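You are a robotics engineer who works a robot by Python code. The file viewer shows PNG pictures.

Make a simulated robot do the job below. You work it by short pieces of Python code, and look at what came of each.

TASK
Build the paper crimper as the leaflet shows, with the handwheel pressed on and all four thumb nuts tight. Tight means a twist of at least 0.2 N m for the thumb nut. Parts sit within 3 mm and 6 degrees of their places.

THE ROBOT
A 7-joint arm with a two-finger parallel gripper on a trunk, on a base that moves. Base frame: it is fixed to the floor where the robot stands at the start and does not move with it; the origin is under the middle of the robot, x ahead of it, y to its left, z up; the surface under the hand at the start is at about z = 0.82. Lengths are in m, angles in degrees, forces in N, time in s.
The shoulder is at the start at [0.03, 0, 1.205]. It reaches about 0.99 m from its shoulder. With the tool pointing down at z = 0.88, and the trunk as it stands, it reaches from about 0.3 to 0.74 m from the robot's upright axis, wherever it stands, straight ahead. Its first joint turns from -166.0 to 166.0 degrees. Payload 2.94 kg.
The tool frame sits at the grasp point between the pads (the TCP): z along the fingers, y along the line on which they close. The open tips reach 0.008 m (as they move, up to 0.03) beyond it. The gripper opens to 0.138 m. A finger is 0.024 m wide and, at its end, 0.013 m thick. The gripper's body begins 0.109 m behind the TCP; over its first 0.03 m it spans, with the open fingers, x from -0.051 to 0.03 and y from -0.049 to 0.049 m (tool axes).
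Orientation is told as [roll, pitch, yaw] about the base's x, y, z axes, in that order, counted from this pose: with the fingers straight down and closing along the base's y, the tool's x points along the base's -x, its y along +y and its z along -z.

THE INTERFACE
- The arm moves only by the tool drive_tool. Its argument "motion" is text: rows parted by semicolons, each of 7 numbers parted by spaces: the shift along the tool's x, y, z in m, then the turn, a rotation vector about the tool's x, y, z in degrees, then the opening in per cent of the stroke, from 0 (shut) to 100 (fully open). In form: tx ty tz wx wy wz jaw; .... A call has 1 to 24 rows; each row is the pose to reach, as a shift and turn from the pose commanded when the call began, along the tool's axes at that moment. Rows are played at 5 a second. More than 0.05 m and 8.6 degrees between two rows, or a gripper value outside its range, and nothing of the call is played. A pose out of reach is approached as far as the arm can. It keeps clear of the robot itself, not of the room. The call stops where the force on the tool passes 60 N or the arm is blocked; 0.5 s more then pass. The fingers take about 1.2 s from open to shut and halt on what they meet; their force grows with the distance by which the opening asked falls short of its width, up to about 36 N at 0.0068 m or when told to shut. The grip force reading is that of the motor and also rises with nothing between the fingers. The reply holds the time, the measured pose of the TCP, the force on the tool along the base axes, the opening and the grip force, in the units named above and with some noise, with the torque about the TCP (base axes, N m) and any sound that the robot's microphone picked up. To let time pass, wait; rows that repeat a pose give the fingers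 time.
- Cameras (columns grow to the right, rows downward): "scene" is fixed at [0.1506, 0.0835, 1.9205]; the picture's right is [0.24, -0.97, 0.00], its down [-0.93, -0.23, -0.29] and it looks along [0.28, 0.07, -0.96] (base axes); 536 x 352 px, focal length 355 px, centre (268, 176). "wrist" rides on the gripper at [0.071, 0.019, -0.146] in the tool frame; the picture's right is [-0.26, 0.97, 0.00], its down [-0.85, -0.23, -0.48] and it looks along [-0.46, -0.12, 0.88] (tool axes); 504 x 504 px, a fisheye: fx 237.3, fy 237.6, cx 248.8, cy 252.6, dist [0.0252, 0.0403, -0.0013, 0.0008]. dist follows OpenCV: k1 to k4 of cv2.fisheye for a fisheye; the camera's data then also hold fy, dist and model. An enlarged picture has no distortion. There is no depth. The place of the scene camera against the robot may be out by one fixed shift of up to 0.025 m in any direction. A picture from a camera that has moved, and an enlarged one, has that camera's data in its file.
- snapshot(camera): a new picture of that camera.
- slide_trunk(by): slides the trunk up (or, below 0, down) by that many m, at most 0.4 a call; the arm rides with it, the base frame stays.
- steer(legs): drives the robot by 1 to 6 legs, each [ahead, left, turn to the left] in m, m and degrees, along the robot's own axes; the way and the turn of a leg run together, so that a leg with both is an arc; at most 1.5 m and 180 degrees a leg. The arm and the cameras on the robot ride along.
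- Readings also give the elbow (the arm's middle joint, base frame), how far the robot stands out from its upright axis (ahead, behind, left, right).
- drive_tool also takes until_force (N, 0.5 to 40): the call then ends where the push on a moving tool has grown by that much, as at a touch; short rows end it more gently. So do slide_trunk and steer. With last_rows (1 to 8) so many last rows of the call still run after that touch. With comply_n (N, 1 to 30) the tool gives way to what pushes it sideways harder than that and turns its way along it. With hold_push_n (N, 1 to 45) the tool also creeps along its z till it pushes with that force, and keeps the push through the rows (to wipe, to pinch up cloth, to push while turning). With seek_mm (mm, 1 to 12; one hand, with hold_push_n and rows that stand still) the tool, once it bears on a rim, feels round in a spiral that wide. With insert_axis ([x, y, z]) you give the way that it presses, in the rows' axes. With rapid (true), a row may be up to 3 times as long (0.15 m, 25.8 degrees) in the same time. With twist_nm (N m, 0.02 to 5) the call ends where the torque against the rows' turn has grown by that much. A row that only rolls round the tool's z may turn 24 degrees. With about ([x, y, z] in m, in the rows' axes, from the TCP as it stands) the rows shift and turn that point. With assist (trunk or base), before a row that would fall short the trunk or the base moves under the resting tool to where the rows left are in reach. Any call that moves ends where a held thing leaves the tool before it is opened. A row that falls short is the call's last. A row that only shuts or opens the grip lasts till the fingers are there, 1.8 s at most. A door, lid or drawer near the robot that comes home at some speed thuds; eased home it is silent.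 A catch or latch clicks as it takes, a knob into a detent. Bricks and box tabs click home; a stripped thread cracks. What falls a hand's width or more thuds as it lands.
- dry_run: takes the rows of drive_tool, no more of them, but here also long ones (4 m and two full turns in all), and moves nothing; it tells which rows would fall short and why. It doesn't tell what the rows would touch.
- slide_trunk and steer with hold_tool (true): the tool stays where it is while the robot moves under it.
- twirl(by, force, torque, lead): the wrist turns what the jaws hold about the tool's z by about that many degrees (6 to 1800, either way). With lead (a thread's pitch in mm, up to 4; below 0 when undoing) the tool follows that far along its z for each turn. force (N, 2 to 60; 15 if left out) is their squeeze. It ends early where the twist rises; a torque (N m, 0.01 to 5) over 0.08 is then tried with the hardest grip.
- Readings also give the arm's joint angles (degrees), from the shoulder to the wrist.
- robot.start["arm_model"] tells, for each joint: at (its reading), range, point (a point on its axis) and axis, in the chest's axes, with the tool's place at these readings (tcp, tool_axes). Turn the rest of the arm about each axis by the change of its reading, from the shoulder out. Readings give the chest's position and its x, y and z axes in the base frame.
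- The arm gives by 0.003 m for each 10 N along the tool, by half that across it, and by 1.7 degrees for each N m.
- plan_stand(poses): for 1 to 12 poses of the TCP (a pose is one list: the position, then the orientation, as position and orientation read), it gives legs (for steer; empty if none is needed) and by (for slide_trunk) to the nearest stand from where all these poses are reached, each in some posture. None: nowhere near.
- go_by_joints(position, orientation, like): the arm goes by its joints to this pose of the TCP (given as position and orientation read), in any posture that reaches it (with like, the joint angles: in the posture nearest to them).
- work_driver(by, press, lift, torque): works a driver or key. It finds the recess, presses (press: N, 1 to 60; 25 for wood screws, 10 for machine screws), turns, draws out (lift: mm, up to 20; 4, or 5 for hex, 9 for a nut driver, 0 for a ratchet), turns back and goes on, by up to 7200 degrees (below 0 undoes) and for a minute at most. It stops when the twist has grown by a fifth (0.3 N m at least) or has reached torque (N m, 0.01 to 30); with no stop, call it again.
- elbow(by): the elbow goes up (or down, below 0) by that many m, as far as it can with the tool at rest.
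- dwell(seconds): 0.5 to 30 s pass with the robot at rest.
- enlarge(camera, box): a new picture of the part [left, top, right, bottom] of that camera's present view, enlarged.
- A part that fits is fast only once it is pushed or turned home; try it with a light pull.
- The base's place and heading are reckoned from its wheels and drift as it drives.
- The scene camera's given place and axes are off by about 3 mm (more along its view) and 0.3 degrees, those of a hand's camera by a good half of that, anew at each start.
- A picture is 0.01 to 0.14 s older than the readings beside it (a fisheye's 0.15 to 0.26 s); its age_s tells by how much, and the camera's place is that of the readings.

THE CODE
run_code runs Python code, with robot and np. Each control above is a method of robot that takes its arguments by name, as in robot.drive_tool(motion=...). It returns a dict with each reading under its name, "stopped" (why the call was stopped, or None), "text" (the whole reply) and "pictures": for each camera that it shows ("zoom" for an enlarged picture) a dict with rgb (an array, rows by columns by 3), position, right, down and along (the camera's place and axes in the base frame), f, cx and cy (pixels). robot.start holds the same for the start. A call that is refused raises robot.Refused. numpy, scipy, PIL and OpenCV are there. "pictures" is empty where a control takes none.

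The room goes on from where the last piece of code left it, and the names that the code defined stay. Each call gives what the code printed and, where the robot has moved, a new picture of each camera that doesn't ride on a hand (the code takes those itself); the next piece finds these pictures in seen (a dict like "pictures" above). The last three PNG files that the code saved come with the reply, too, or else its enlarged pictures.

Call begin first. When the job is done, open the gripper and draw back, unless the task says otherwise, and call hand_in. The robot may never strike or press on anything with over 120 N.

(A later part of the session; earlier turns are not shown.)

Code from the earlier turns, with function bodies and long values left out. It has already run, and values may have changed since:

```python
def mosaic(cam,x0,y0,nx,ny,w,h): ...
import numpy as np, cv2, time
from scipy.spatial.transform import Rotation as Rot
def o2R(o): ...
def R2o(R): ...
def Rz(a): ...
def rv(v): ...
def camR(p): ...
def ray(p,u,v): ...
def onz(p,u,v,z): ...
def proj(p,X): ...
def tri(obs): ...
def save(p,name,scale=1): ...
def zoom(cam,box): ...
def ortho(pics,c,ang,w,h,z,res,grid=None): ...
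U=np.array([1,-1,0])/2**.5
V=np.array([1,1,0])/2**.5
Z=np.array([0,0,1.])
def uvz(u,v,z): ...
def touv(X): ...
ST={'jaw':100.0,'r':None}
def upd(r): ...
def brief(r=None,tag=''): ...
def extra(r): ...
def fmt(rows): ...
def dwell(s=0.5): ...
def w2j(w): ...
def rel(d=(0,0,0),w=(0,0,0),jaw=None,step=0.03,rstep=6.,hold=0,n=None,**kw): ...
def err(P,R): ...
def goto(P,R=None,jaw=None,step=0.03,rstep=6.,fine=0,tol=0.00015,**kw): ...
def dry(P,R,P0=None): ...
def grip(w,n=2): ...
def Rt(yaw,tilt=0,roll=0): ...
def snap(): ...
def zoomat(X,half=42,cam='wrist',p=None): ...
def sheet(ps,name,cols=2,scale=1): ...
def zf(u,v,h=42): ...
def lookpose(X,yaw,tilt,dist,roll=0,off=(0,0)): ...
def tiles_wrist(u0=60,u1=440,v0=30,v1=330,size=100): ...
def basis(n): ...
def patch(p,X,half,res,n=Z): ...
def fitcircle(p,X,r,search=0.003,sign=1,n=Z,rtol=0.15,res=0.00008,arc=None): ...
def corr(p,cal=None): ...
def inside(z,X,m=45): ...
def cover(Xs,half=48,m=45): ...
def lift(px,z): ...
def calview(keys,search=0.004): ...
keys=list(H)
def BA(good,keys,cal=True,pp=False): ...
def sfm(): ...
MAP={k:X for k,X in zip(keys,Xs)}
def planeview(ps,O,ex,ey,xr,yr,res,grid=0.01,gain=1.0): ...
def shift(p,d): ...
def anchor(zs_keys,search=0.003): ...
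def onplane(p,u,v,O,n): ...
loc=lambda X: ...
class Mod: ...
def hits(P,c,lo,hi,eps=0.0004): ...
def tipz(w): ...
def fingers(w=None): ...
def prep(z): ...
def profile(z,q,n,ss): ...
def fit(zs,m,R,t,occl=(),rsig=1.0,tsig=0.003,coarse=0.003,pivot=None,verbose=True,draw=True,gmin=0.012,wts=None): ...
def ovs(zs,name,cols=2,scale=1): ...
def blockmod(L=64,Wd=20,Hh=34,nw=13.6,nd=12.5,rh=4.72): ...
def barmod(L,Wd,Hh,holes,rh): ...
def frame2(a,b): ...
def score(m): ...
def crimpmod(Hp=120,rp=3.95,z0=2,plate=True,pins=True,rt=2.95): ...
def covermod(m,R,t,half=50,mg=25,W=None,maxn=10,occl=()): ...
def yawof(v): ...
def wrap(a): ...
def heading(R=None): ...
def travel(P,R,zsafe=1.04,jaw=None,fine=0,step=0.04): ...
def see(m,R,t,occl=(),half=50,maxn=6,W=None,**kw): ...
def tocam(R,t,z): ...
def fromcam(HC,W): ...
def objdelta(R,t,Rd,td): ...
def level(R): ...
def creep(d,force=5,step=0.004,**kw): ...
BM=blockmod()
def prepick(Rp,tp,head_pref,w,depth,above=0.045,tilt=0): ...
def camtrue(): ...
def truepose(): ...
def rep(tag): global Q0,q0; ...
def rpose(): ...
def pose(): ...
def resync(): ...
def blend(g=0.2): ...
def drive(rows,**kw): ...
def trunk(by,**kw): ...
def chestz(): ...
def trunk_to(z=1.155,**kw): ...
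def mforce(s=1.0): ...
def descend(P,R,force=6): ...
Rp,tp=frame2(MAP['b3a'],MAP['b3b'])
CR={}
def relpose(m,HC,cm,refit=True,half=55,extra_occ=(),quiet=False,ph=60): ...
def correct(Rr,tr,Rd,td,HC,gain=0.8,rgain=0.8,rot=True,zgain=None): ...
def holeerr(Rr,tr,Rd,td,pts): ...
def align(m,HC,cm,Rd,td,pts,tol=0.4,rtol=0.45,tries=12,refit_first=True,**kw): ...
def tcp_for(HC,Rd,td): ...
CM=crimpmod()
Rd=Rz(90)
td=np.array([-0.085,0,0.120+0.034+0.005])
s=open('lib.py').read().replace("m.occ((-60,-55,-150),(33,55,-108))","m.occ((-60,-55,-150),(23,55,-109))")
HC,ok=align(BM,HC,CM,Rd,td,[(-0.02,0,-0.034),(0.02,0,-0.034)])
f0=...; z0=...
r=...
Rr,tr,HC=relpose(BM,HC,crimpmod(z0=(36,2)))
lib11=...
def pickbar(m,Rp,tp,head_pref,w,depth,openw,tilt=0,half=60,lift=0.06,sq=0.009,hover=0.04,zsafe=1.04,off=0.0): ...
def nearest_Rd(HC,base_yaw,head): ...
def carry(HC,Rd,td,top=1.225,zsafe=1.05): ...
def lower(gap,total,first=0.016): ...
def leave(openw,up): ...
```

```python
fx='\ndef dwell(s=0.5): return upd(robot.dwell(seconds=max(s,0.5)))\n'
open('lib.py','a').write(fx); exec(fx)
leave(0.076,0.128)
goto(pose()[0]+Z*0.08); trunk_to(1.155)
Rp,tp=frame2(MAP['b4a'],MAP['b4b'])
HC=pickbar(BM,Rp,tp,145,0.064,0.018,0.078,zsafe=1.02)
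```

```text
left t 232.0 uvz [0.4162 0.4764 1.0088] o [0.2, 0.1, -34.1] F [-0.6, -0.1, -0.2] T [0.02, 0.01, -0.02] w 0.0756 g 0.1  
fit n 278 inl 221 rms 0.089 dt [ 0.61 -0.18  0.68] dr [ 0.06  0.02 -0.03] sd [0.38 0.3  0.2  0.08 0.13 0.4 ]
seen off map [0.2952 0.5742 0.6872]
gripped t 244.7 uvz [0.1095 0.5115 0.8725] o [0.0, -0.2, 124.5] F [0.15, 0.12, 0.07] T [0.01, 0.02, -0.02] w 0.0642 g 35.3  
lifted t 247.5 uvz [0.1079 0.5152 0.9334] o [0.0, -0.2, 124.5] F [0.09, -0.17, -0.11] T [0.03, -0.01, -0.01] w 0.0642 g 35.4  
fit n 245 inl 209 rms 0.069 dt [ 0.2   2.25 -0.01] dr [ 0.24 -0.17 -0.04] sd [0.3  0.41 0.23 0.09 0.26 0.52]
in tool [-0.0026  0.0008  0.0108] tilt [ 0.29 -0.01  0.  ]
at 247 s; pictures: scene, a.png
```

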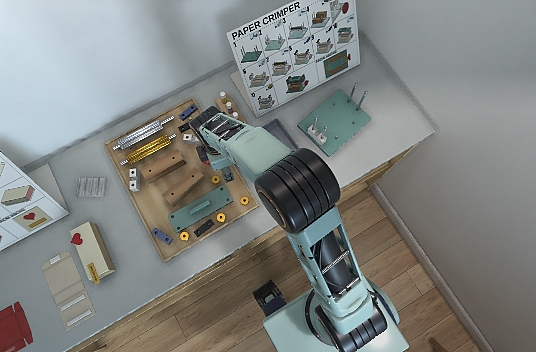

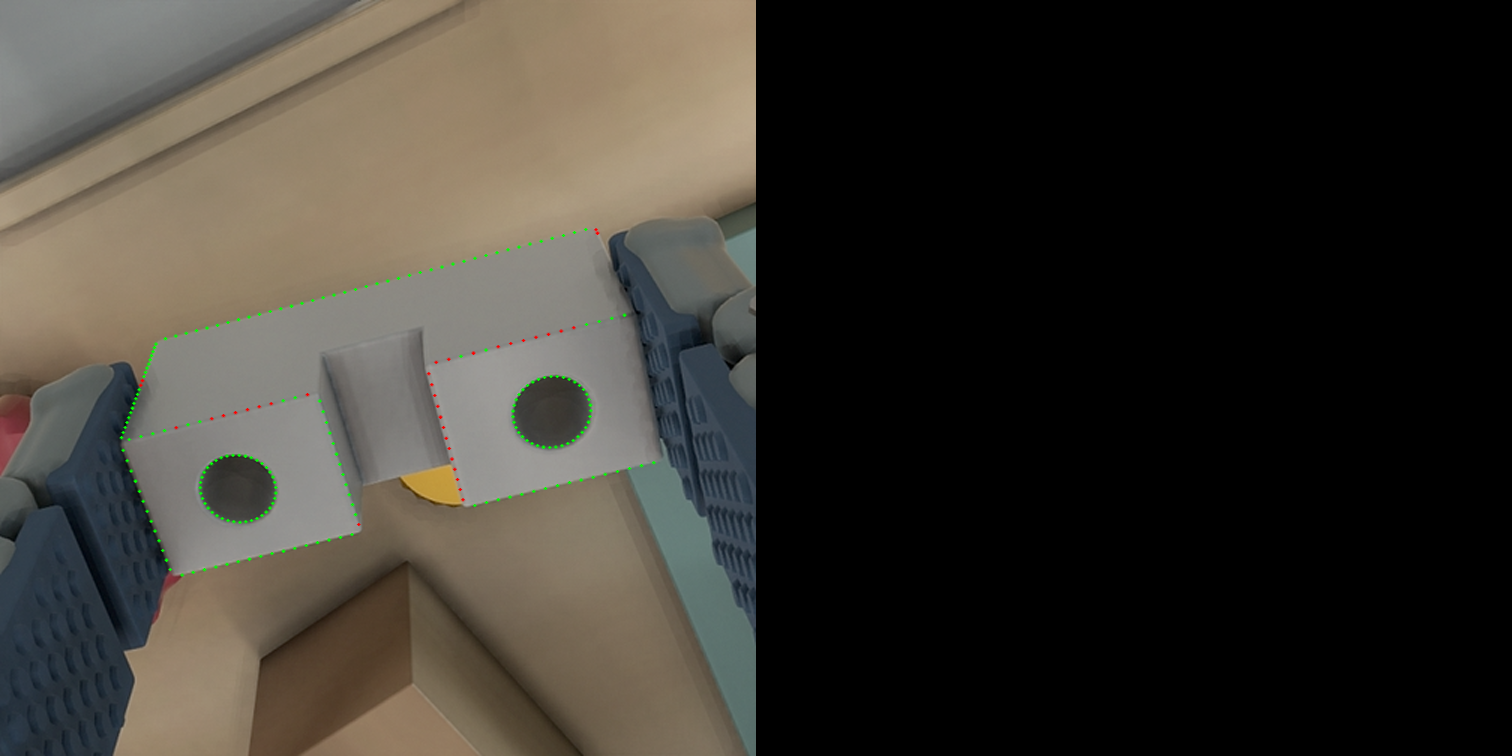

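```python
CR['t']=CR['t']+CR['R']@np.array([0.0007,0.0007,-0.0002])
CM=crimpmod(z0=(36,2)); CM.occ((-95,-32,0),(-75,32,34))
Rd=nearest_Rd(HC,90,145); td=np.array([0.085,0,0.120+0.034+0.005])
carry(HC,Rd,td); print(ST['r']['joint angles'],touv(ST['r']['elbow']))
HC,ok=align(BM,HC,CM,Rd,td,[(-0.02,0,-0.034),(0.02,0,-0.034)]); print(ok)
ovs(CR['zs'],'a.png',3,0.7)
if ok:
    ok=lower(0.005,0.126); print(ok)
save(zoomat(pose()[0]-Z*0.03,70),'b.png',1.5)
```

```text
over t 253.8 uvz [0.5851 0.5107 1.0134] o [0.2, -0.2, 145.6] F [-0.28, -0.02, -0.46] T [0.01, 0.01, -0.01] w 0.0642 g 35.5  
[44.5, 55.8, 6.2, 58.9, -5.7, 65.9, -139.7] [0.3748 0.2553 1.3991]
fit n 225 inl 168 rms 0.070 dt [ 0.04 -0.03 -0.  ] dr [ 0.08 -0.05 -0.04] sd [0.28 0.25 0.19 0.15 0.17 0.45]
fit n 391 inl 303 rms 0.083 dt [-0.16  0.48  0.32] dr [-0.02  0.03  0.06] sd [0.09 0.1  0.03 0.09 0.09 0.17]
0 err [-0.5   1.3   8.04] max 1.41 rot [-0.06  0.08 -0.15] inl 303 / 391 base dt [-0.2  0.5  0.3]
1 err [-0.17 -0.09  1.73] max 0.25 rot [-0.03  0.06 -0.19] inl 303 / 383 base dt [ 0.  -0.4 -0.6]
True
entry -0.0209 [-0.17  0.07 -0.35] None
way -0.1156 [ 0.02 -0.01  0.03] None
seat -0.1259 of 0.126 [-0.05  0.06  0.85] True
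True
at 269 s; pictures: scene, a.png, b.png
```

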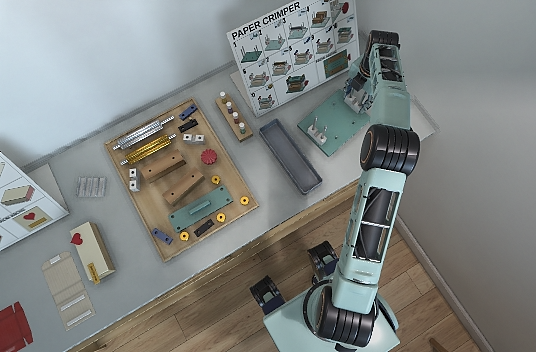

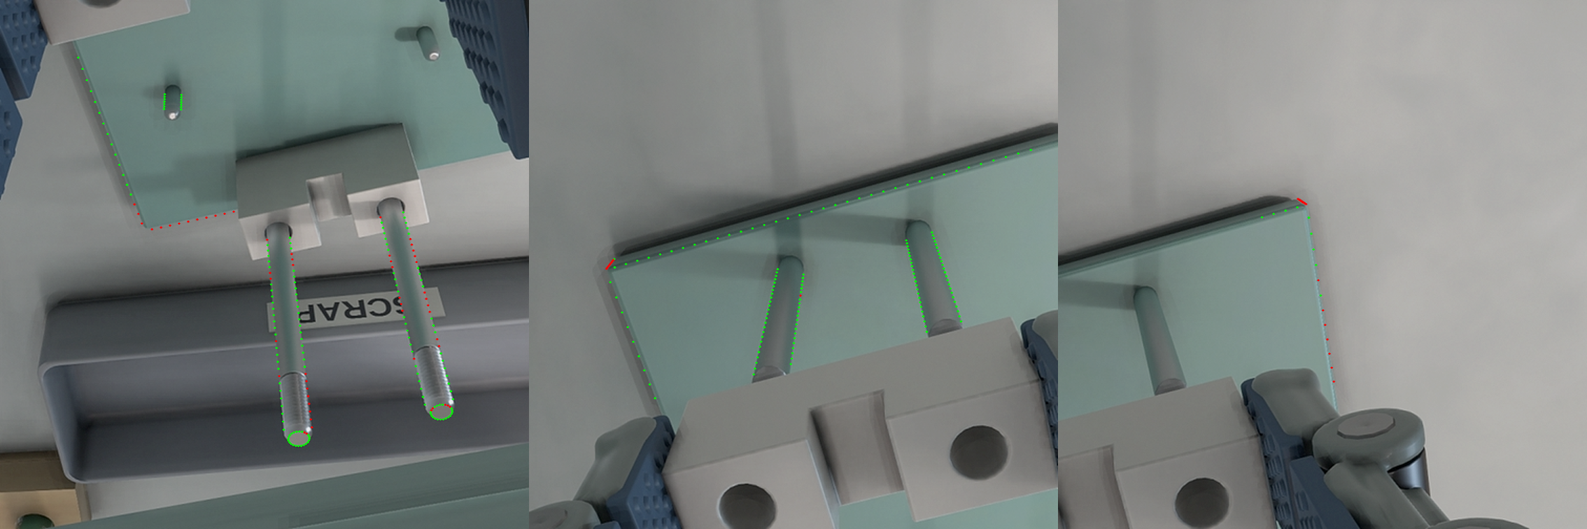

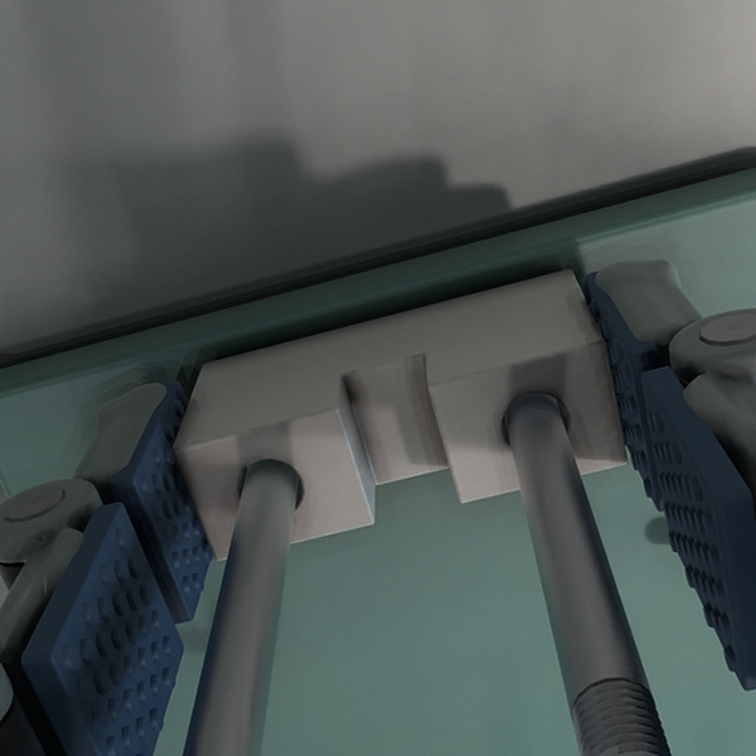

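```python
leave(0.076,0.128)
goto(pose()[0]+Z*0.08); trunk_to(1.13)
RV=[]
X=uvz(-0.07,0.745,0.85)
for yaw,tilt,dist,roll in [(45,28,0.27,0),(100,30,0.30,0),(0,35,0.30,15)]:
    P,R=lookpose(X,yaw,tilt,dist,roll,off=(0.06,0)); t=dry(P,R); print(touv(P),t[:70])
    if 'every' not in t: continue
    travel(P,R,zsafe=1.0 if len(RV) else 1.03,jaw=w2j(0.11)); dwell(0.6)
    W=corr(snap()); zs=[corr(zoomat(X+U*du,60,p=W)) for du in (-0.07,0,0.07,0.15)]; RV.append((W,zs,fingers()))
ims=[planeview(zs,uvz(0,0,0.848),U,-V,(-0.19,0.14),(-0.82,-0.68),0.0002) for W,zs,f in RV]
sheet(ims,'a.png',1)
```

```text
left t 279.3 uvz [0.5862 0.5077 1.0087] o [0.2, 0.0, 145.6] F [0.3, -0.4, 1.0] T [-0.02, 0.0, 0.01] w 0.0759 g 0.0  
[-0.073   0.6955  0.9538] every row is in reach
[-0.0126  0.6982  0.9735] every row is in reach
[-0.1056  0.6641  0.9637] every row is in reach
at 297 s; pictures: scene
```

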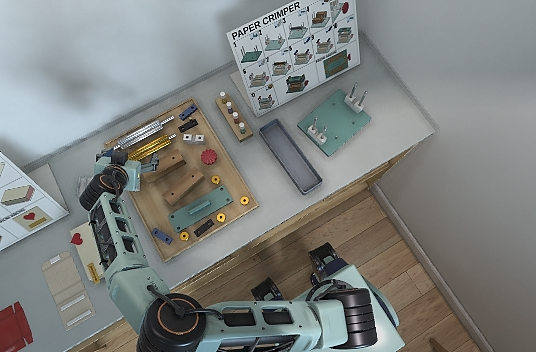

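View /workdir/runs/start0/a.png

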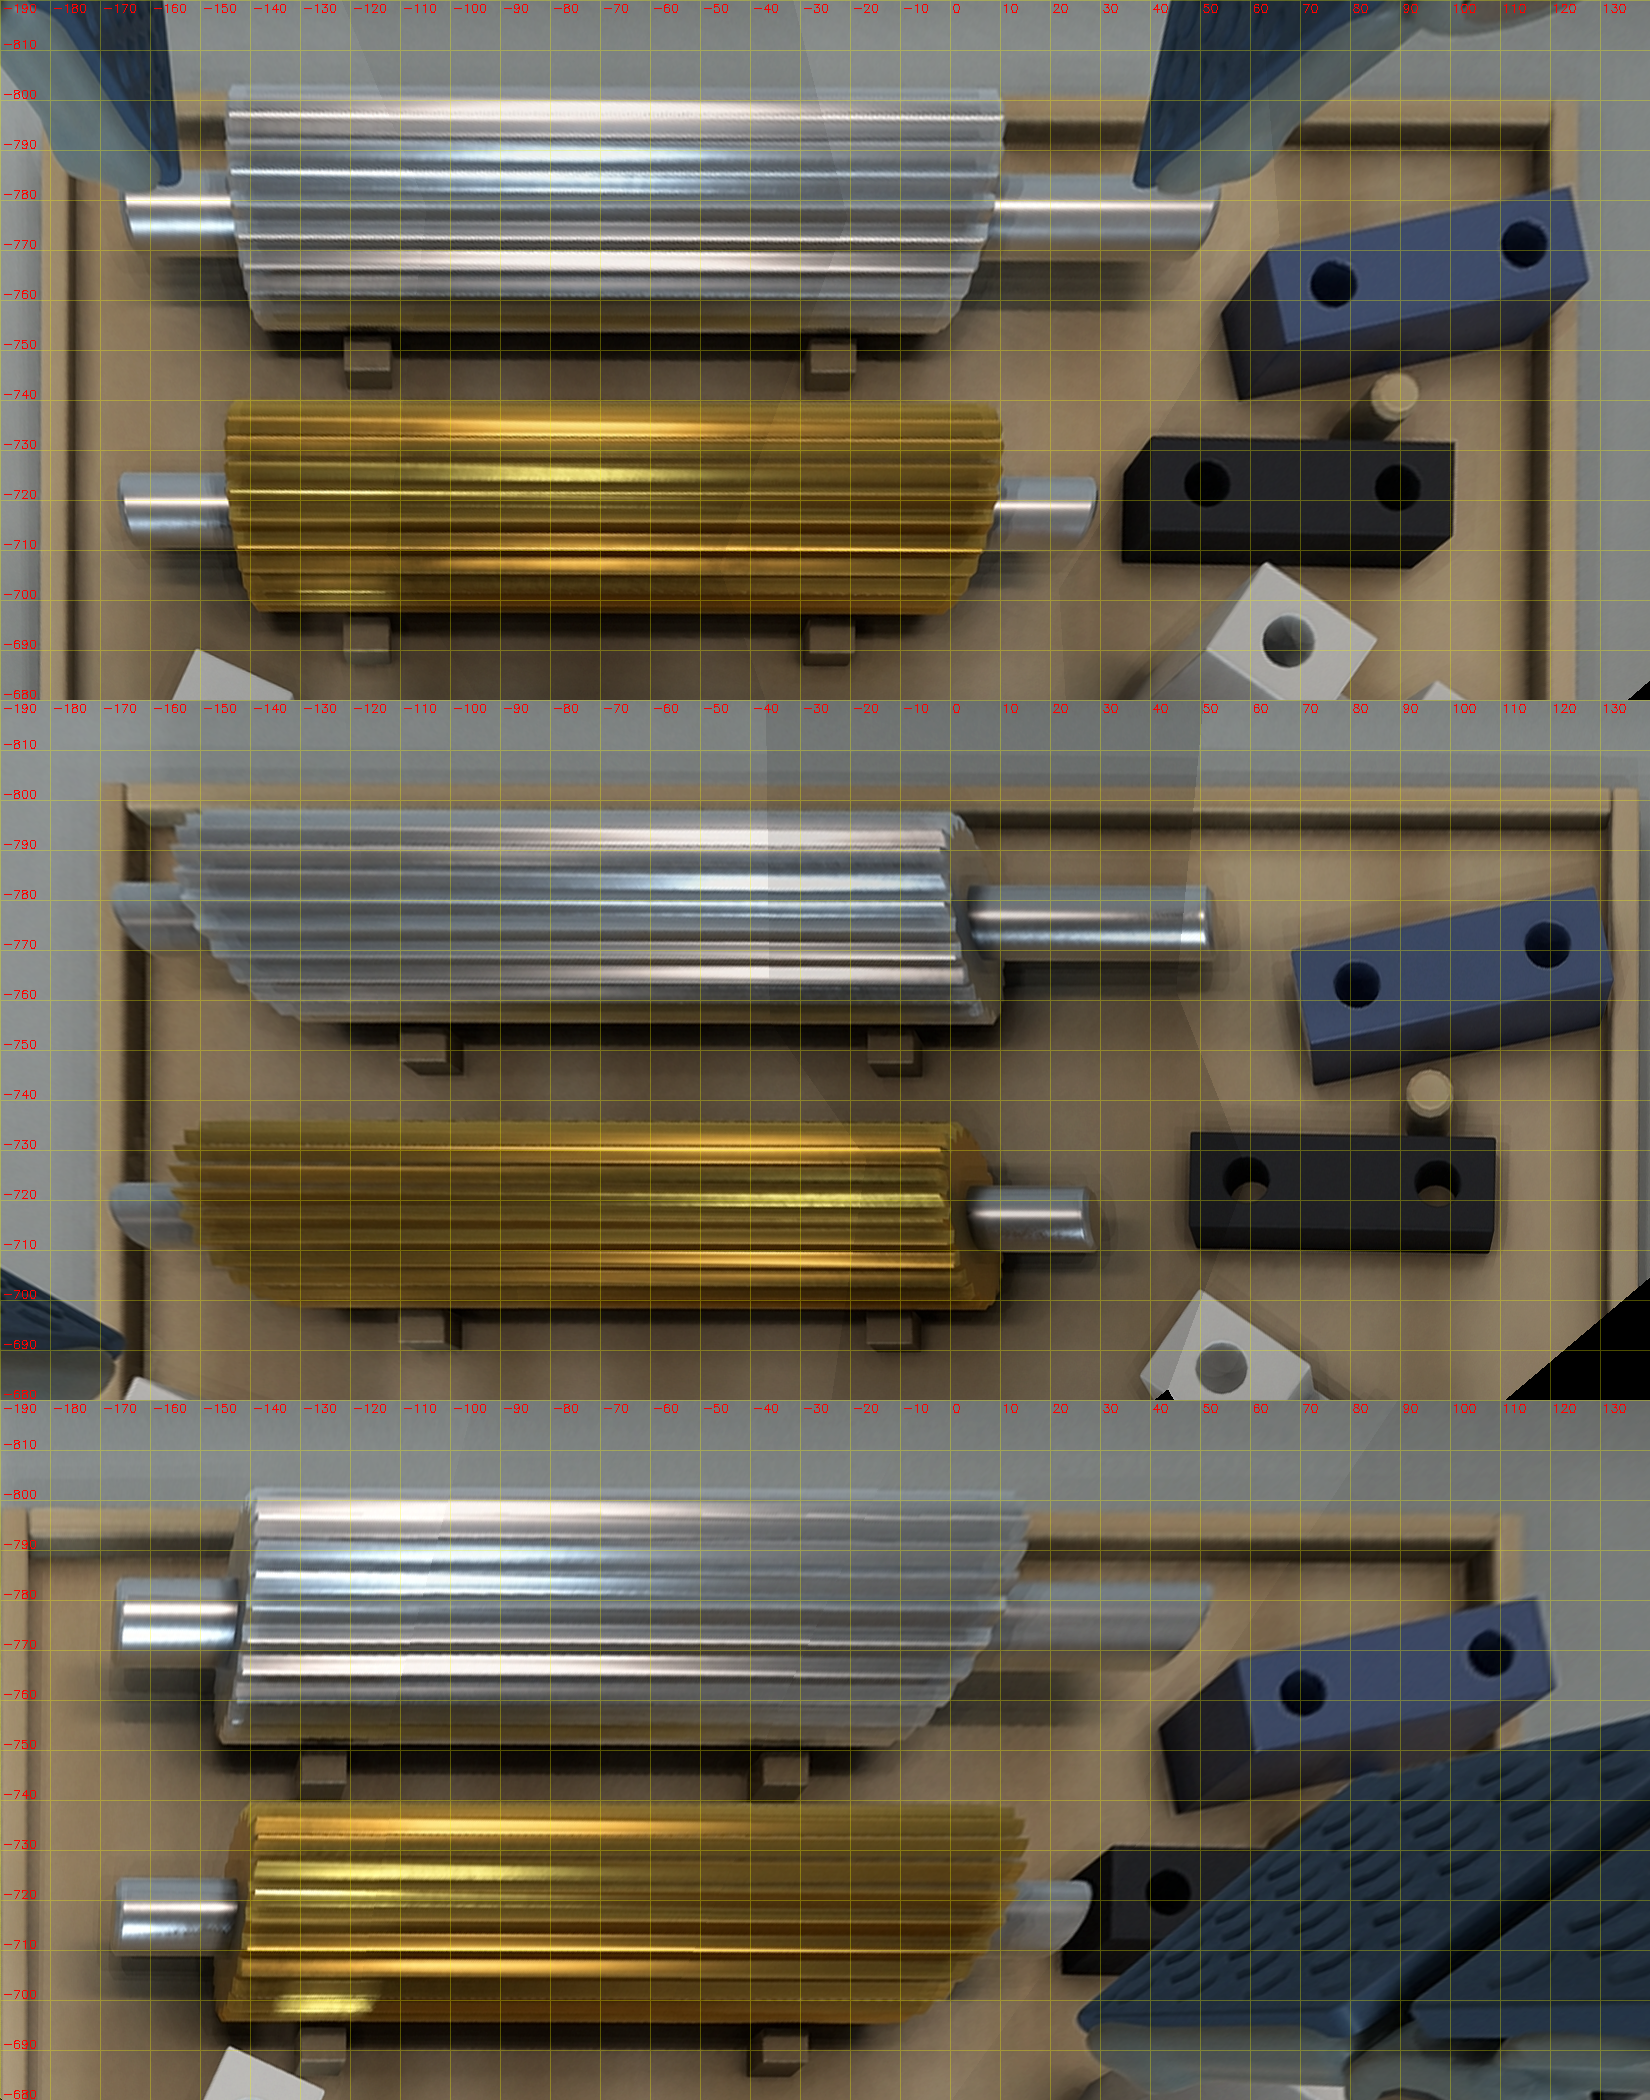

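```python
lib12=r'''
def rollmod(xl=-96,xr=120,rb=16.8,hb=74,rs=6.0,body=True):
    m=Mod()
    if body: m.cyl((-hb+3,0,0),(hb-3,0,0),rb)
    m.cyl((xl+1.5,0,0),(-hb-1,0,0),rs); m.cyl((hb+1,0,0),(xr-1.5,0,0),rs)
    m.circ((xl,0,0),(-1,0,0),rs-0.6,True); m.circ((xr,0,0),(1,0,0),rs-0.6,True)
    m.circ((-hb,0,0),(-1,0,0),rs); m.circ((hb,0,0),(1,0,0),rs)
    m.occ((-hb,-14,-14),(hb,14,14)); m.occ((xl+.8,-4.2,-4.2),(xr-.8,4.2,4.2))
    return m
'''
open('lib.py','a').write(lib12); exec(lib12)
Rs=Rz(-45.5); allz=[z for W,zs,f in RV for z in zs]
for z in allz: z.pop('ov',None)
for nm,v,xr in (('silver',0.7745,120),('gold',0.716,96)):
    for W,zs,f in RV:
        R_,t_,i=fit(zs,rollmod(xr=xr),Rs,uvz(-0.069,v,0.8455),[f],rsig=(0.01,0.2,0.5),tsig=0.002); print(nm,touv(t_),yawof(R_[:,0]))
ovs([RV[1][1][k] for k in (0,2,3)]+[RV[2][1][k] for k in (0,2,3)],'a.png',3,0.75)
goto(uvz(0.0,0.55,1.05),Rt(45,10))
r=upd(robot.steer(legs=[[0,0.12,0]])); resync(); brief(); print(r['robot x, y, heading'],touv(list(r['robot x, y, heading'][:2])+[0]))
```

```text
fit n 136 inl 58 rms 0.072 dt [ 0.49 -0.48 -1.09] dr [-0. -0.  0.] sd [0.13 0.13 0.2  0.29 0.4  0.42]
silver [-0.0685  0.7739  0.8445] -45.4959107949112
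fit n 200 inl 159 rms 0.077 dt [0.52 3.1  0.35] dr [ 0.   -0.07  0.23] sd [0.11 0.11 0.13 0.2  0.38 0.52]
silver [-0.0685  0.7774  0.8458] -45.27249541384538
fit n 172 inl 125 rms 0.093 dt [-2.09  3.59 -0.16] dr [-0.    0.    0.29] sd [0.11 0.11 0.18 0.45 0.29 0.44]
silver [-0.0711  0.7781  0.8454] -45.205667380966716
fit n 135 inl 106 rms 0.066 dt [-0.23  2.78  0.88] dr [-0.   -0.02  0.21] sd [0.13 0.13 0.15 0.17 0.21 0.27]
gold [-0.0692  0.7188  0.8464] -45.29310958547206
fit n 171 inl 108 rms 0.076 dt [1.45 1.44 1.11] dr [0.   0.01 0.29] sd [0.12 0.12 0.1  0.1  0.36 0.58]
gold [-0.0676  0.7173  0.8466] -45.20750660585738
fit n 141 inl 94 rms 0.087 dt [-1.19  2.76 -0.6 ] dr [0.   0.03 0.36] sd [0.12 0.12 0.16 0.4  0.24 0.51]
gold [-0.0702  0.719   0.8449] -45.14393100392692
 t 301.2 uvz [-0.1218  0.5505  1.0487] o [0.3, -10.1, 45.0] F [-0.2, 0.0, 0.0] T [0.0, -0.03, 0.0] w 0.1098 g 0.0  
[0.0186, -0.0229, 44.4] [ 0.0293 -0.003   0.    ]
at 301 s; pictures: scene, a.png
```

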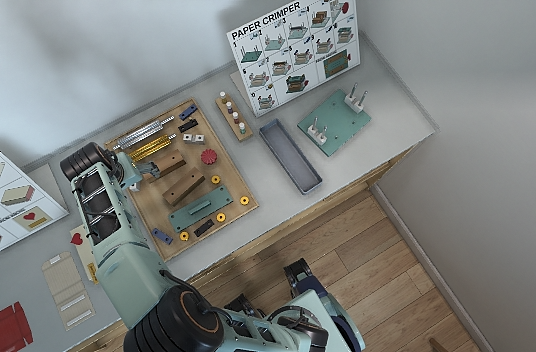

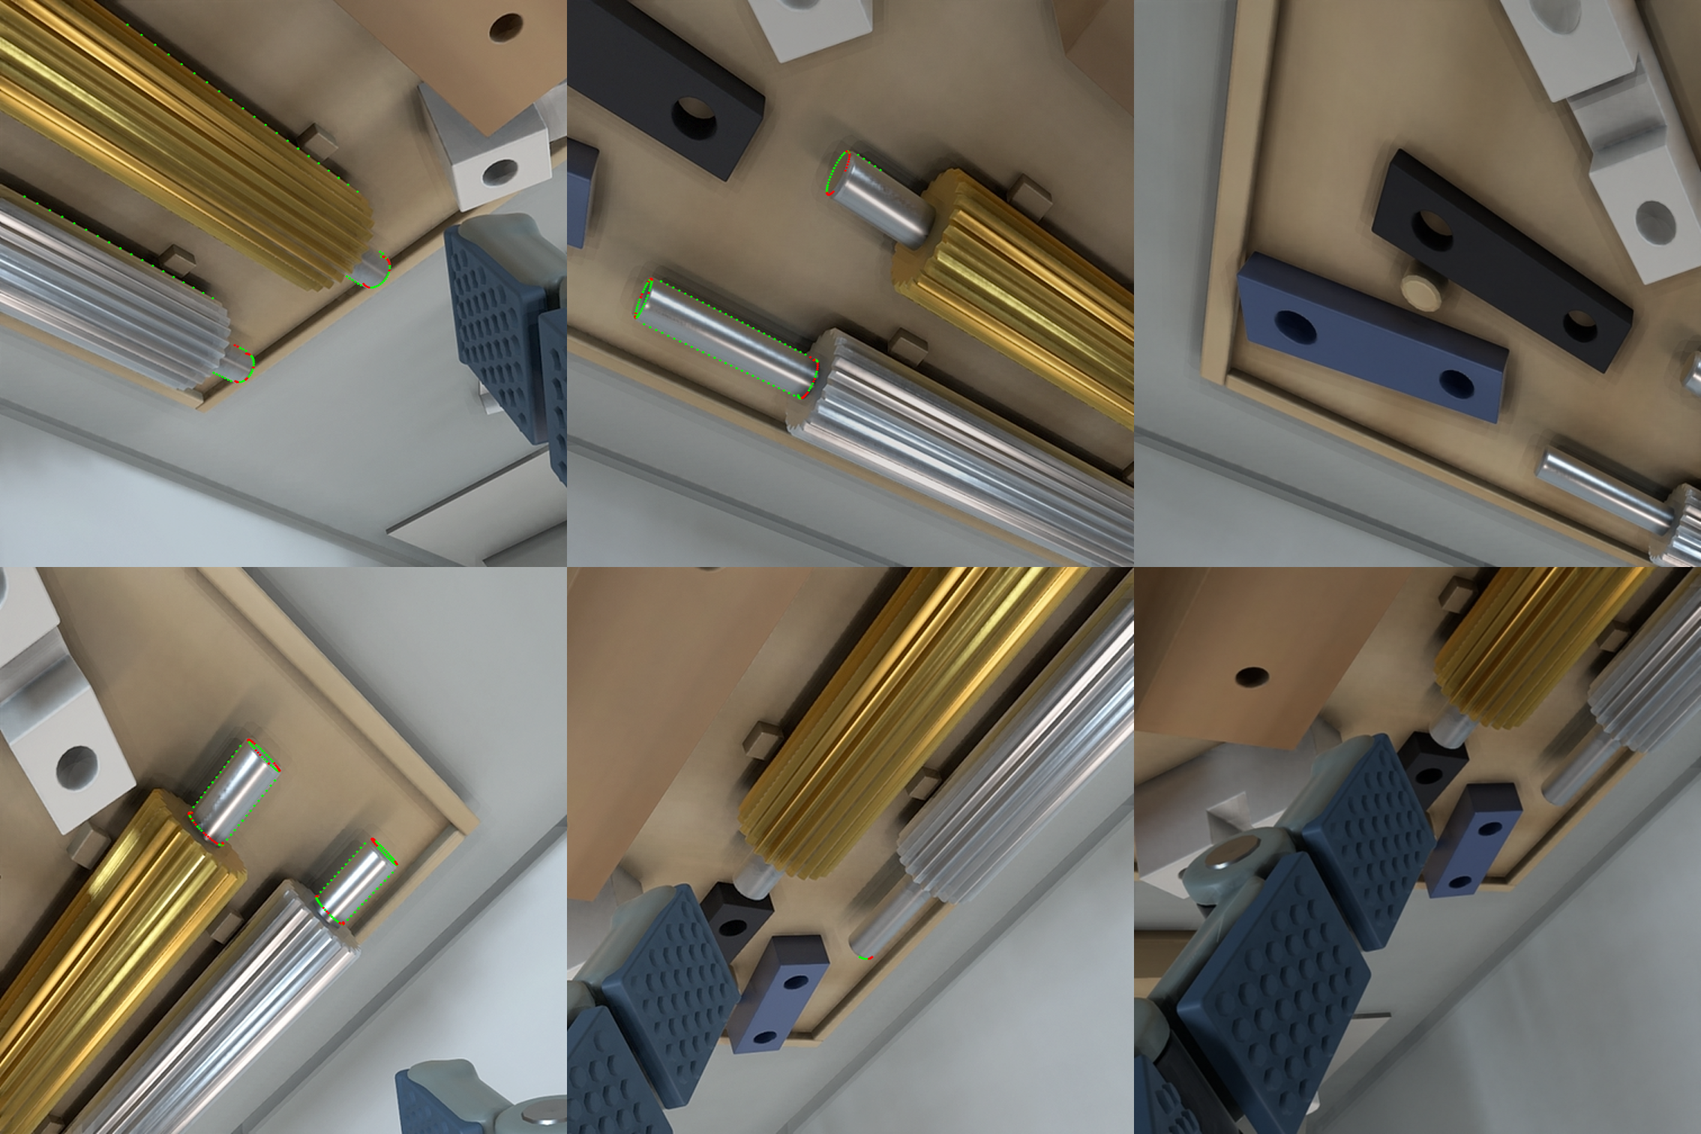

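```python
cams=[touv(W['position']) for W,zs,f in RV]; print(cams)
A=[];b=[]
for c,ua in zip(cams,(0.125,0.1375,0.1145)):
    k=(ua-c[0])/(c[2]-0.848); A.append([1,-k]); b.append(ua)
print('rim u, depth below .848',np.linalg.lstsq(np.array(A),np.array(b),rcond=None)[0])
MAP['silver']=uvz(-0.0695,0.7778,0.8455); MAP['silver_e']=MAP['silver']+Rz(-45.25)[:,0]*0.1
MAP['gold']=uvz(-0.069,0.7183,0.8455); MAP['gold_e']=MAP['gold']+Rz(-45.25)[:,0]*0.1
MAP['wheel']=uvz(0.0837,0.5922,0.8504)
# caps and pads, from the plane views
def from_pv(i,u,v,z):
    c=np.array(RV[i][0]['position']); X=uvz(u,v,0.848); return c+(X-c)*(z-c[2])/(0.848-c[2])
for k,pp in dict(u1a=[(0.0768,0.7635),(0.0813,0.7632),(0.0705,0.7615)],u1b=[(0.1147,0.7714),(0.1195,0.7713),(0.108,0.7693)],k1a=[(0.0515,0.7233),(0.0592,0.7243),(0.0435,0.7215)],k1b=[(0.0895,0.7226),(0.0975,0.7235)]).items():
    X,e=tri([(RV[i][0],*proj(RV[i][0],uvz(u,v,0.848))) for i,(u,v) in enumerate(pp)]); print(k,touv(X),e); MAP[k]=X
lib13=r'''
LEFT=set()
def traymod():
    m=Mod(); rr={'b':4.72,'w':3.58,'t':4.83,'n':4.32}
    for k in LEFT: m.circ(MAP[k]*1000,(0,0,1),rr[k[0]])
    return m
def apply_drift(R,t):
    for k in MAP: MAP[k]=R@MAP[k]+t
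    CR['R']=R@CR['R']; CR['t']=R@CR['t']+t
def anchor_tray(n=3,coarse=0.006):
    m=traymod(); c=np.mean([MAP[k] for k in LEFT],0); D=[]; R_,t_=np.eye(3),np.zeros(3)
    for k in range(n):
        if k: rel(U*0.004*(-1)**k)
        dwell(0.6); R_,t_,zs,i=see(m,R_,t_,rsig=(0.1,0.1,1),half=75,maxn=4,coarse=coarse if k==0 else 0.003)
        D.append(list(R_@c+t_-c)+[yawof(R_[:,0])])
    D=np.array(D); print(D); d=D.mean(0); R=Rz(d[3]); apply_drift(R,c+d[:3]*[1,1,0]-R@c); return zs
'''
open('lib.py','a').write(lib13); exec(lib13)
LEFT=set(k for k in keys if k[:2] not in('b3','b4'))
P,R=lookpose(uvz(-0.02,0.55,0.85),45,5,0.36); goto(P,R)
zs=anchor_tray(); ovs(zs,'a.png',4,0.5)
for t in (8,10,12,14):
    R=Rt(44.75,t); P=MAP['silver']-R[:,2]*0.0215; print(t,dry(P,R)[:90],'|',dry(P-R[:,2]*0.04,R)[:60])
```

```text
[array([-0.0897,  0.5613,  1.0487]), array([0.0849, 0.605 , 1.0633]), array([-0.1914,  0.5486,  1.041 ])]
rim u, depth below .848 [0.1421 0.017 ]
u1a [0.0813 0.7694 0.8409] [1.17, 0.83, 0.78]
u1b [0.1209 0.7781 0.8405] [1.11, 0.77, 0.74]
k1a [0.058  0.7313 0.837 ] [1.09, 0.79, 0.83]
k1b [0.0979 0.7295 0.8385] [0.65, 0.65]
fit n 498 inl 455 rms 0.091 dt [ 2.05  0.36 -0.1 ] dr [-0.02  0.01  0.03] sd [0.06 0.06 0.02 0.05 0.05 0.13]
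fit n 498 inl 458 rms 0.097 dt [0.12 1.05 0.49] dr [ 0.01 -0.01 -0.  ] sd [0.06 0.06 0.03 0.06 0.05 0.13]
fit n 498 inl 436 rms 0.089 dt [-2.14 -2.52 -0.2 ] dr [-0.04  0.02  0.01] sd [0.07 0.06 0.03 0.06 0.05 0.13]
[[ 0.002   0.0004 -0.0001  0.0259]
 [ 0.0021  0.0014  0.0004  0.025 ]
 [-0.     -0.0011  0.0002  0.0368]]
8 every row is in reach | every row is in reach
10 every row is in reach | every row is in reach
12 every row is in reach | every row is in reach
14 every row is in reach | every row is in reach
at 305 s; pictures: scene, a.png
```

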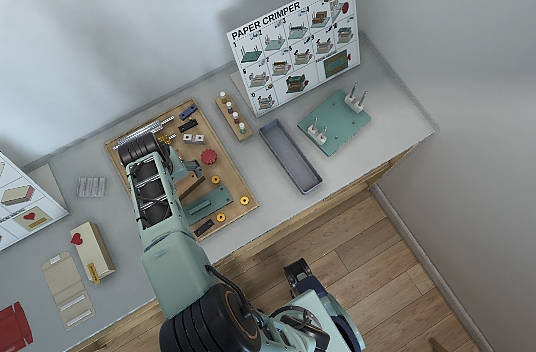

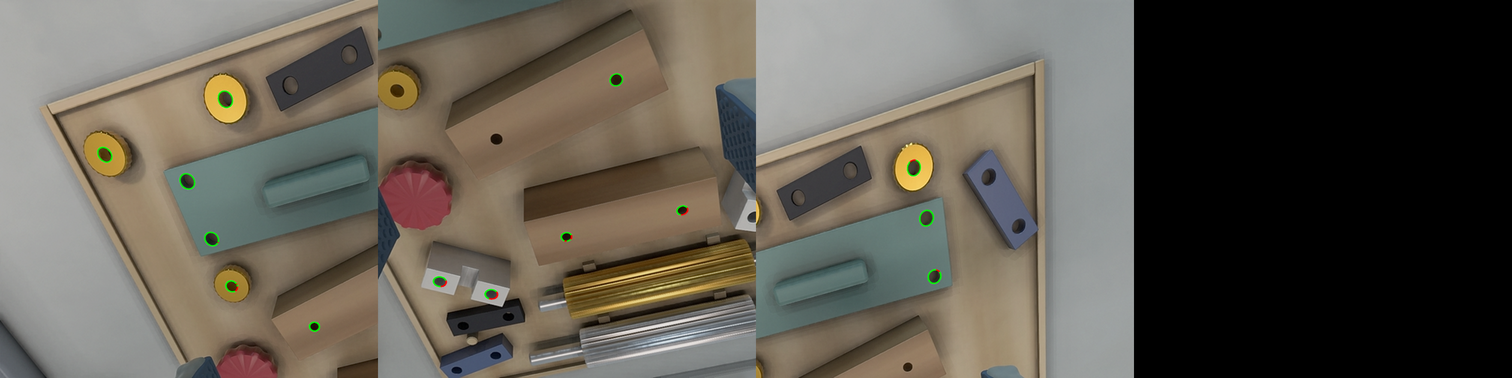

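```python
SM=rollmod()
Rs,ts=frame2(MAP['silver_e'],MAP['silver']); ts=MAP['silver'].copy()
Rg=Rt(yawof(Rs[:,0])+180,0,-9); Pg=ts+Rs[:,0]*0.0015-Rg[:,2]*0.0210
print(touv(Rg[:,2]),dry(Pg,Rg),dry(Pg-Rg[:,2]*0.04,Rg))
travel(Pg-Rg[:,2]*0.04,Rg,zsafe=0.98,jaw=w2j(0.043)); dwell(0.6); brief(); print(ST['r']['joint angles'])
R_,t_,zs,i=see(SM,Rs,ts,rsig=(0.01,0.2,0.3),tsig=0.0015,half=55); print(touv(t_-ts)*1e3)
ovs(zs,'a.png',3,0.7); save(snap(),'b.png',1.5)
```

```text
[ 0.0006  0.1564 -0.9877] every row is in reach every row is in reach
 t 310.2 uvz [-0.0665  0.7671  0.9088] o [-9.0, 0.0, 133.8] F [-0.12, 0.04, 0.16] T [0.02, -0.03, -0.02] w 0.0428 g 0.1  
[-11.0, 71.2, -9.5, 29.7, 8.1, 70.5, -82.9]
fit n 157 inl 135 rms 0.052 dt [-0.04 -0.22 -0.43] dr [-0.    0.    0.01] sd [0.13 0.13 0.07 0.15 0.09 0.31]
[-0.0357 -0.2288 -0.4222]
at 310 s; pictures: scene, a.png, b.png
```

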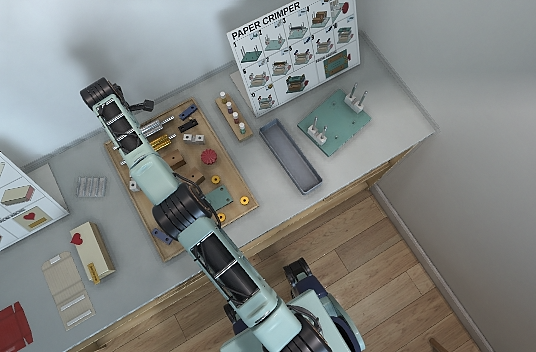

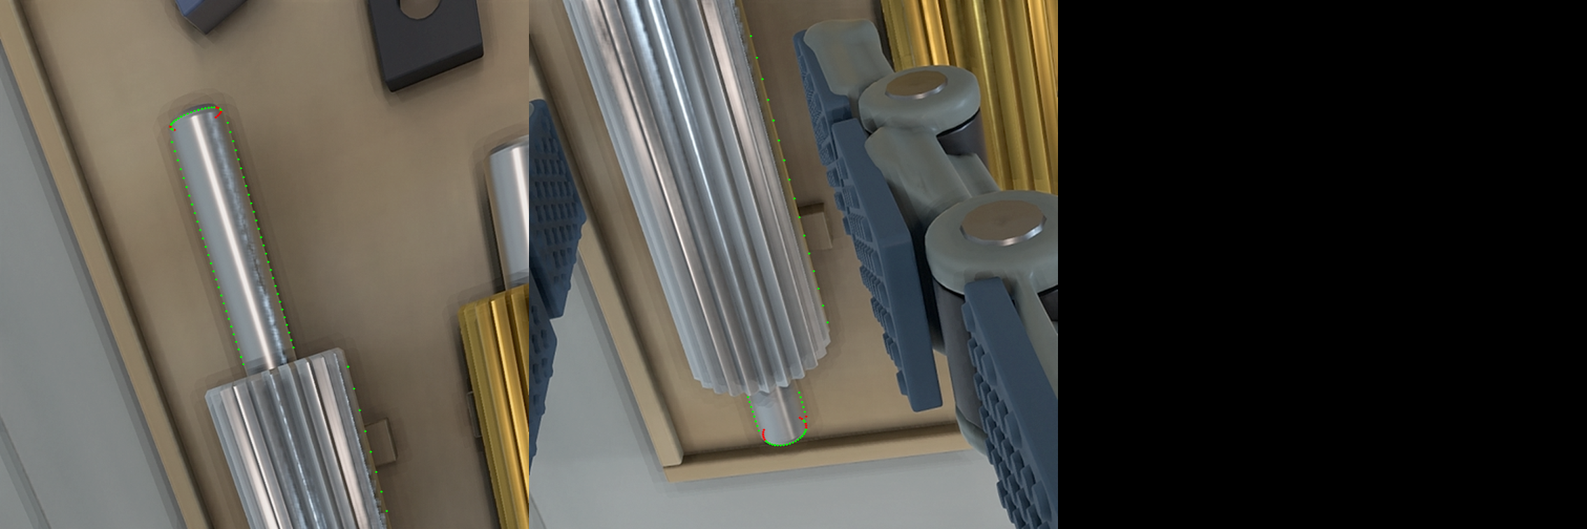

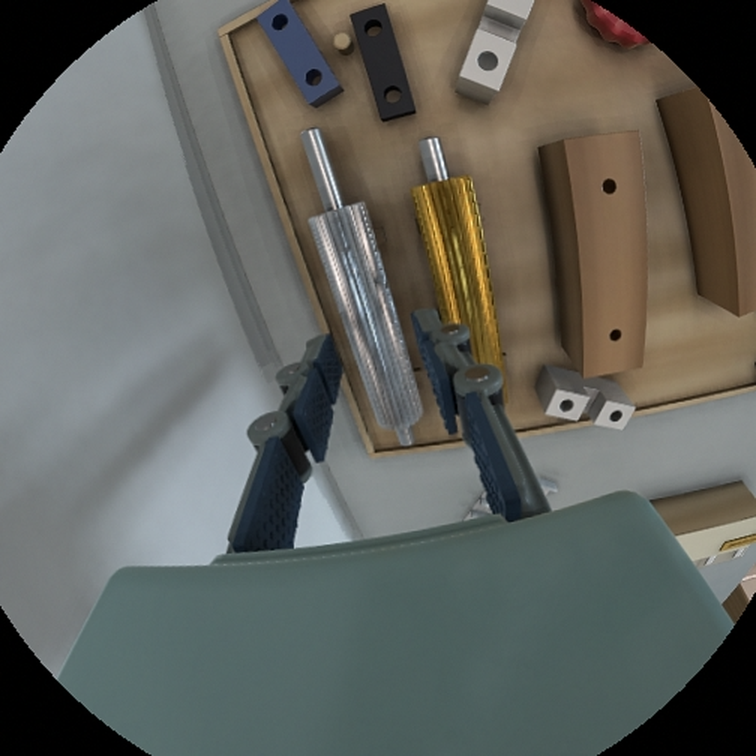

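```python
resync(); goto(Pg-Rg[:,2]*0.025,Rg); dwell(); brief()
r=creep(Pg-pose()[0],5,step=0.003); brief()
assert not r['stopped']
f0=mforce()
grip(0.0,3); dwell(); brief(tag='gripped')
r=creep(Z*0.008-V*0.001,15,step=0.002); brief(); print(mforce()-f0)
W=corr(snap()); R_,t_,zs,i=see(SM,Rs,ts+Z*0.008,rsig=(0.01,2,2),half=55,W=W); HC=tocam(R_,t_,W); p,Rm=pose(); print('in tool',Rm.T@(t_-p),Rm.T@R_[:,0])
ovs(zs,'a.png',3,0.7)
```

```text
t 311.3 uvz [-0.0677  0.7702  0.8901] o [-9.1, -0.1, 134.8] F [0.08, -0.13, 0.22] T [0.0, 0.0, 0.03] w 0.0428 g 0.1  
 t 313.5 uvz [-0.0692  0.7752  0.8631] o [-9.1, 0.0, 134.8] F [-0.1, -0.8, -0.3] T [0.01, 0.0, 0.01] w 0.0428 g 0.1  joints allow a turn about the tool's z of: [260.0, -90.0]
gripped t 316.1 uvz [-0.0692  0.7754  0.8636] o [-9.1, 0.0, 134.8] F [0.41, 1.2, 0.26] T [0.0, 0.05, 0.01] w 0.0326 g 36.1  
 t 317.6 uvz [-0.0694  0.7744  0.8726] o [-9.1, -0.1, 134.8] F [-0.9, 0.2, -2.8] T [0.01, -0.01, 0.03] w 0.0326 g 35.2  joints allow a turn about the tool's z of: [260.0, -90.0]
[-0.32  0.1  -3.93]
fit n 139 inl 113 rms 0.062 dt [-0.59 -1.81 -0.8 ] dr [0.   0.59 0.21] sd [0.42 0.42 0.17 0.54 0.23 0.89]
in tool [-0.0014  0.0008  0.0204] [ 0.9999 -0.0019  0.0104]
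at 319 s; pictures: scene, a.png
```

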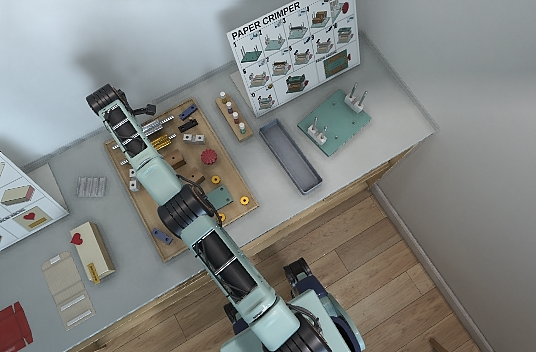

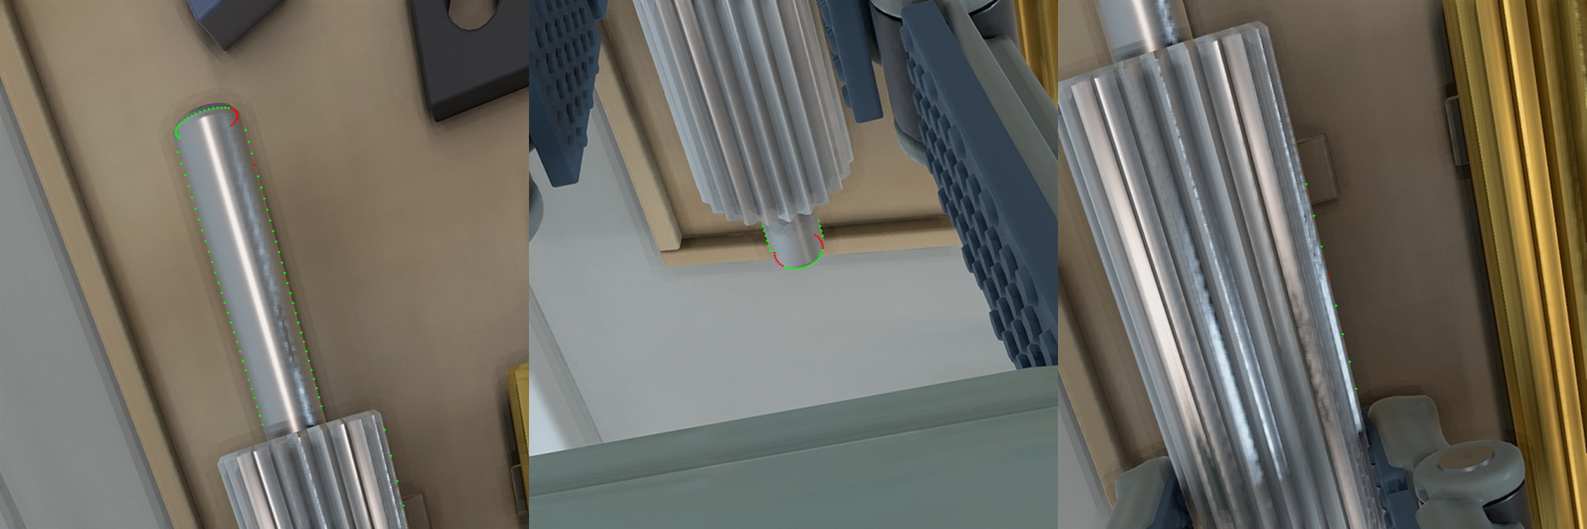

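```python
rel(Z*0.05-V*0.02,step=0.01); 
goto(uvz(-0.06,0.66,1.0),Rt(134.8),step=0.02,rstep=2); dwell(); brief()
def rollmod(xl=-96,xr=120,rb=16.8,hb=74,rs=6.0,body=True,re=16.2):
    m=Mod()
    if body: m.cyl((-hb+3,0,0),(hb-3,0,0),rb)
    m.cyl((xl+1.5,0,0),(-hb-1,0,0),rs); m.cyl((hb+1,0,0),(xr-1.5,0,0),rs)
    m.circ((xl,0,0),(-1,0,0),rs-0.8,True); m.circ((xr,0,0),(1,0,0),rs-0.8,True)
    m.circ((-hb,0,0),(-1,0,0),rs); m.circ((hb,0,0),(1,0,0),rs)
    m.circ((-hb,0,0),(-1,0,0),re,True); m.circ((hb,0,0),(1,0,0),re,True)
    m.occ((-hb-.3,-14,-14),(hb+.3,14,14)); m.occ((xl+.8,-4.2,-4.2),(xr-.8,4.2,4.2))
    return m
W=corr(snap()); R_,t_=fromcam(HC,W)
R_,t_,zs,i=see(rollmod(),R_,t_,rsig=(0.01,1,1),half=45,W=W,coarse=0.002); p,Rm=pose(); print('in tool',Rm.T@(t_-p),Rm.T@R_[:,0])
for hb in (73,73.5,74,74.5):
    for xr,xl in ((120,-96),(119,-95),(121,-97),(120,-95)):
        a,b,i=fit(zs,rollmod(hb=hb,xr=xr,xl=xl),R_,t_,[fingers()],rsig=(0.01,1,1),coarse=0.001,verbose=False,draw=False); print(hb,xr,xl,i['inl'],i['n'],round(i['rms'],3),(Rm.T@(b-p)*1e3).round(1),(Rm.T@a[:,0]).round(3))
ovs(zs,'a.png',3,0.7)
```

```text
t 322.6 uvz [-0.0607  0.6593  0.998 ] o [0.2, 0.0, 135.0] F [0.37, 0.04, -3.57] T [0.07, 0.0, 0.01] w 0.0326 g 35.9  
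fit n 181 inl 127 rms 0.068 dt [-1.57  0.25 -0.78] dr [ 0.   -0.2  -0.03] sd [0.14 0.13 0.05 0.08 0.08 0.43]
in tool [0.0001 0.0002 0.0208] [ 1.     -0.001   0.0028]
73 120 -96 144 184 0.07 [ 1.   0.2 20.2] [ 1.    -0.001  0.006]
73 119 -95 129 179 0.077 [ 0.9  0.3 19.7] [ 1.    -0.001  0.01 ]
73 121 -97 152 187 0.073 [ 1.1  0.2 20.4] [ 1.    -0.    -0.002]
73 120 -95 136 181 0.07 [ 1.   0.3 19.6] [ 1.    -0.001  0.009]
73.5 120 -96 138 183 0.078 [ 0.6  0.3 19.8] [ 1.    -0.    -0.003]
73.5 119 -95 126 178 0.072 [ 0.5  0.2 20. ] [ 1.    -0.001  0.009]
73.5 121 -97 135 185 0.074 [ 0.5  0.1 21.7] [ 1.    -0.001  0.006]
73.5 120 -95 135 181 0.082 [ 0.5  0.3 19.3] [ 1.    -0.001  0.001]
74 120 -96 129 181 0.073 [ 0.1  0.2 20.8] [ 1.    -0.001  0.003]
74 119 -95 133 179 0.076 [ 0.   0.2 20.1] [ 1.    -0.001  0.005]
74 121 -97 143 184 0.07 [ 0.1  0.1 21.3] [ 1.    -0.001 -0.002]
74 120 -95 132 177 0.075 [ 0.   0.2 20.3] [ 1.    -0.001  0.007]
74.5 120 -96 131 179 0.068 [-0.4  0.1 21.1] [ 1.    -0.001  0.002]
74.5 119 -95 129 175 0.077 [-0.5  0.2 20.7] [ 1.    -0.001  0.006]
74.5 121 -97 138 185 0.076 [-0.3  0.2 21. ] [ 1.    0.   -0.01]
74.5 120 -95 129 179 0.069 [-0.5  0.2 20.6] [ 1.    -0.001  0.005]
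at 323 s; pictures: scene, a.png
```

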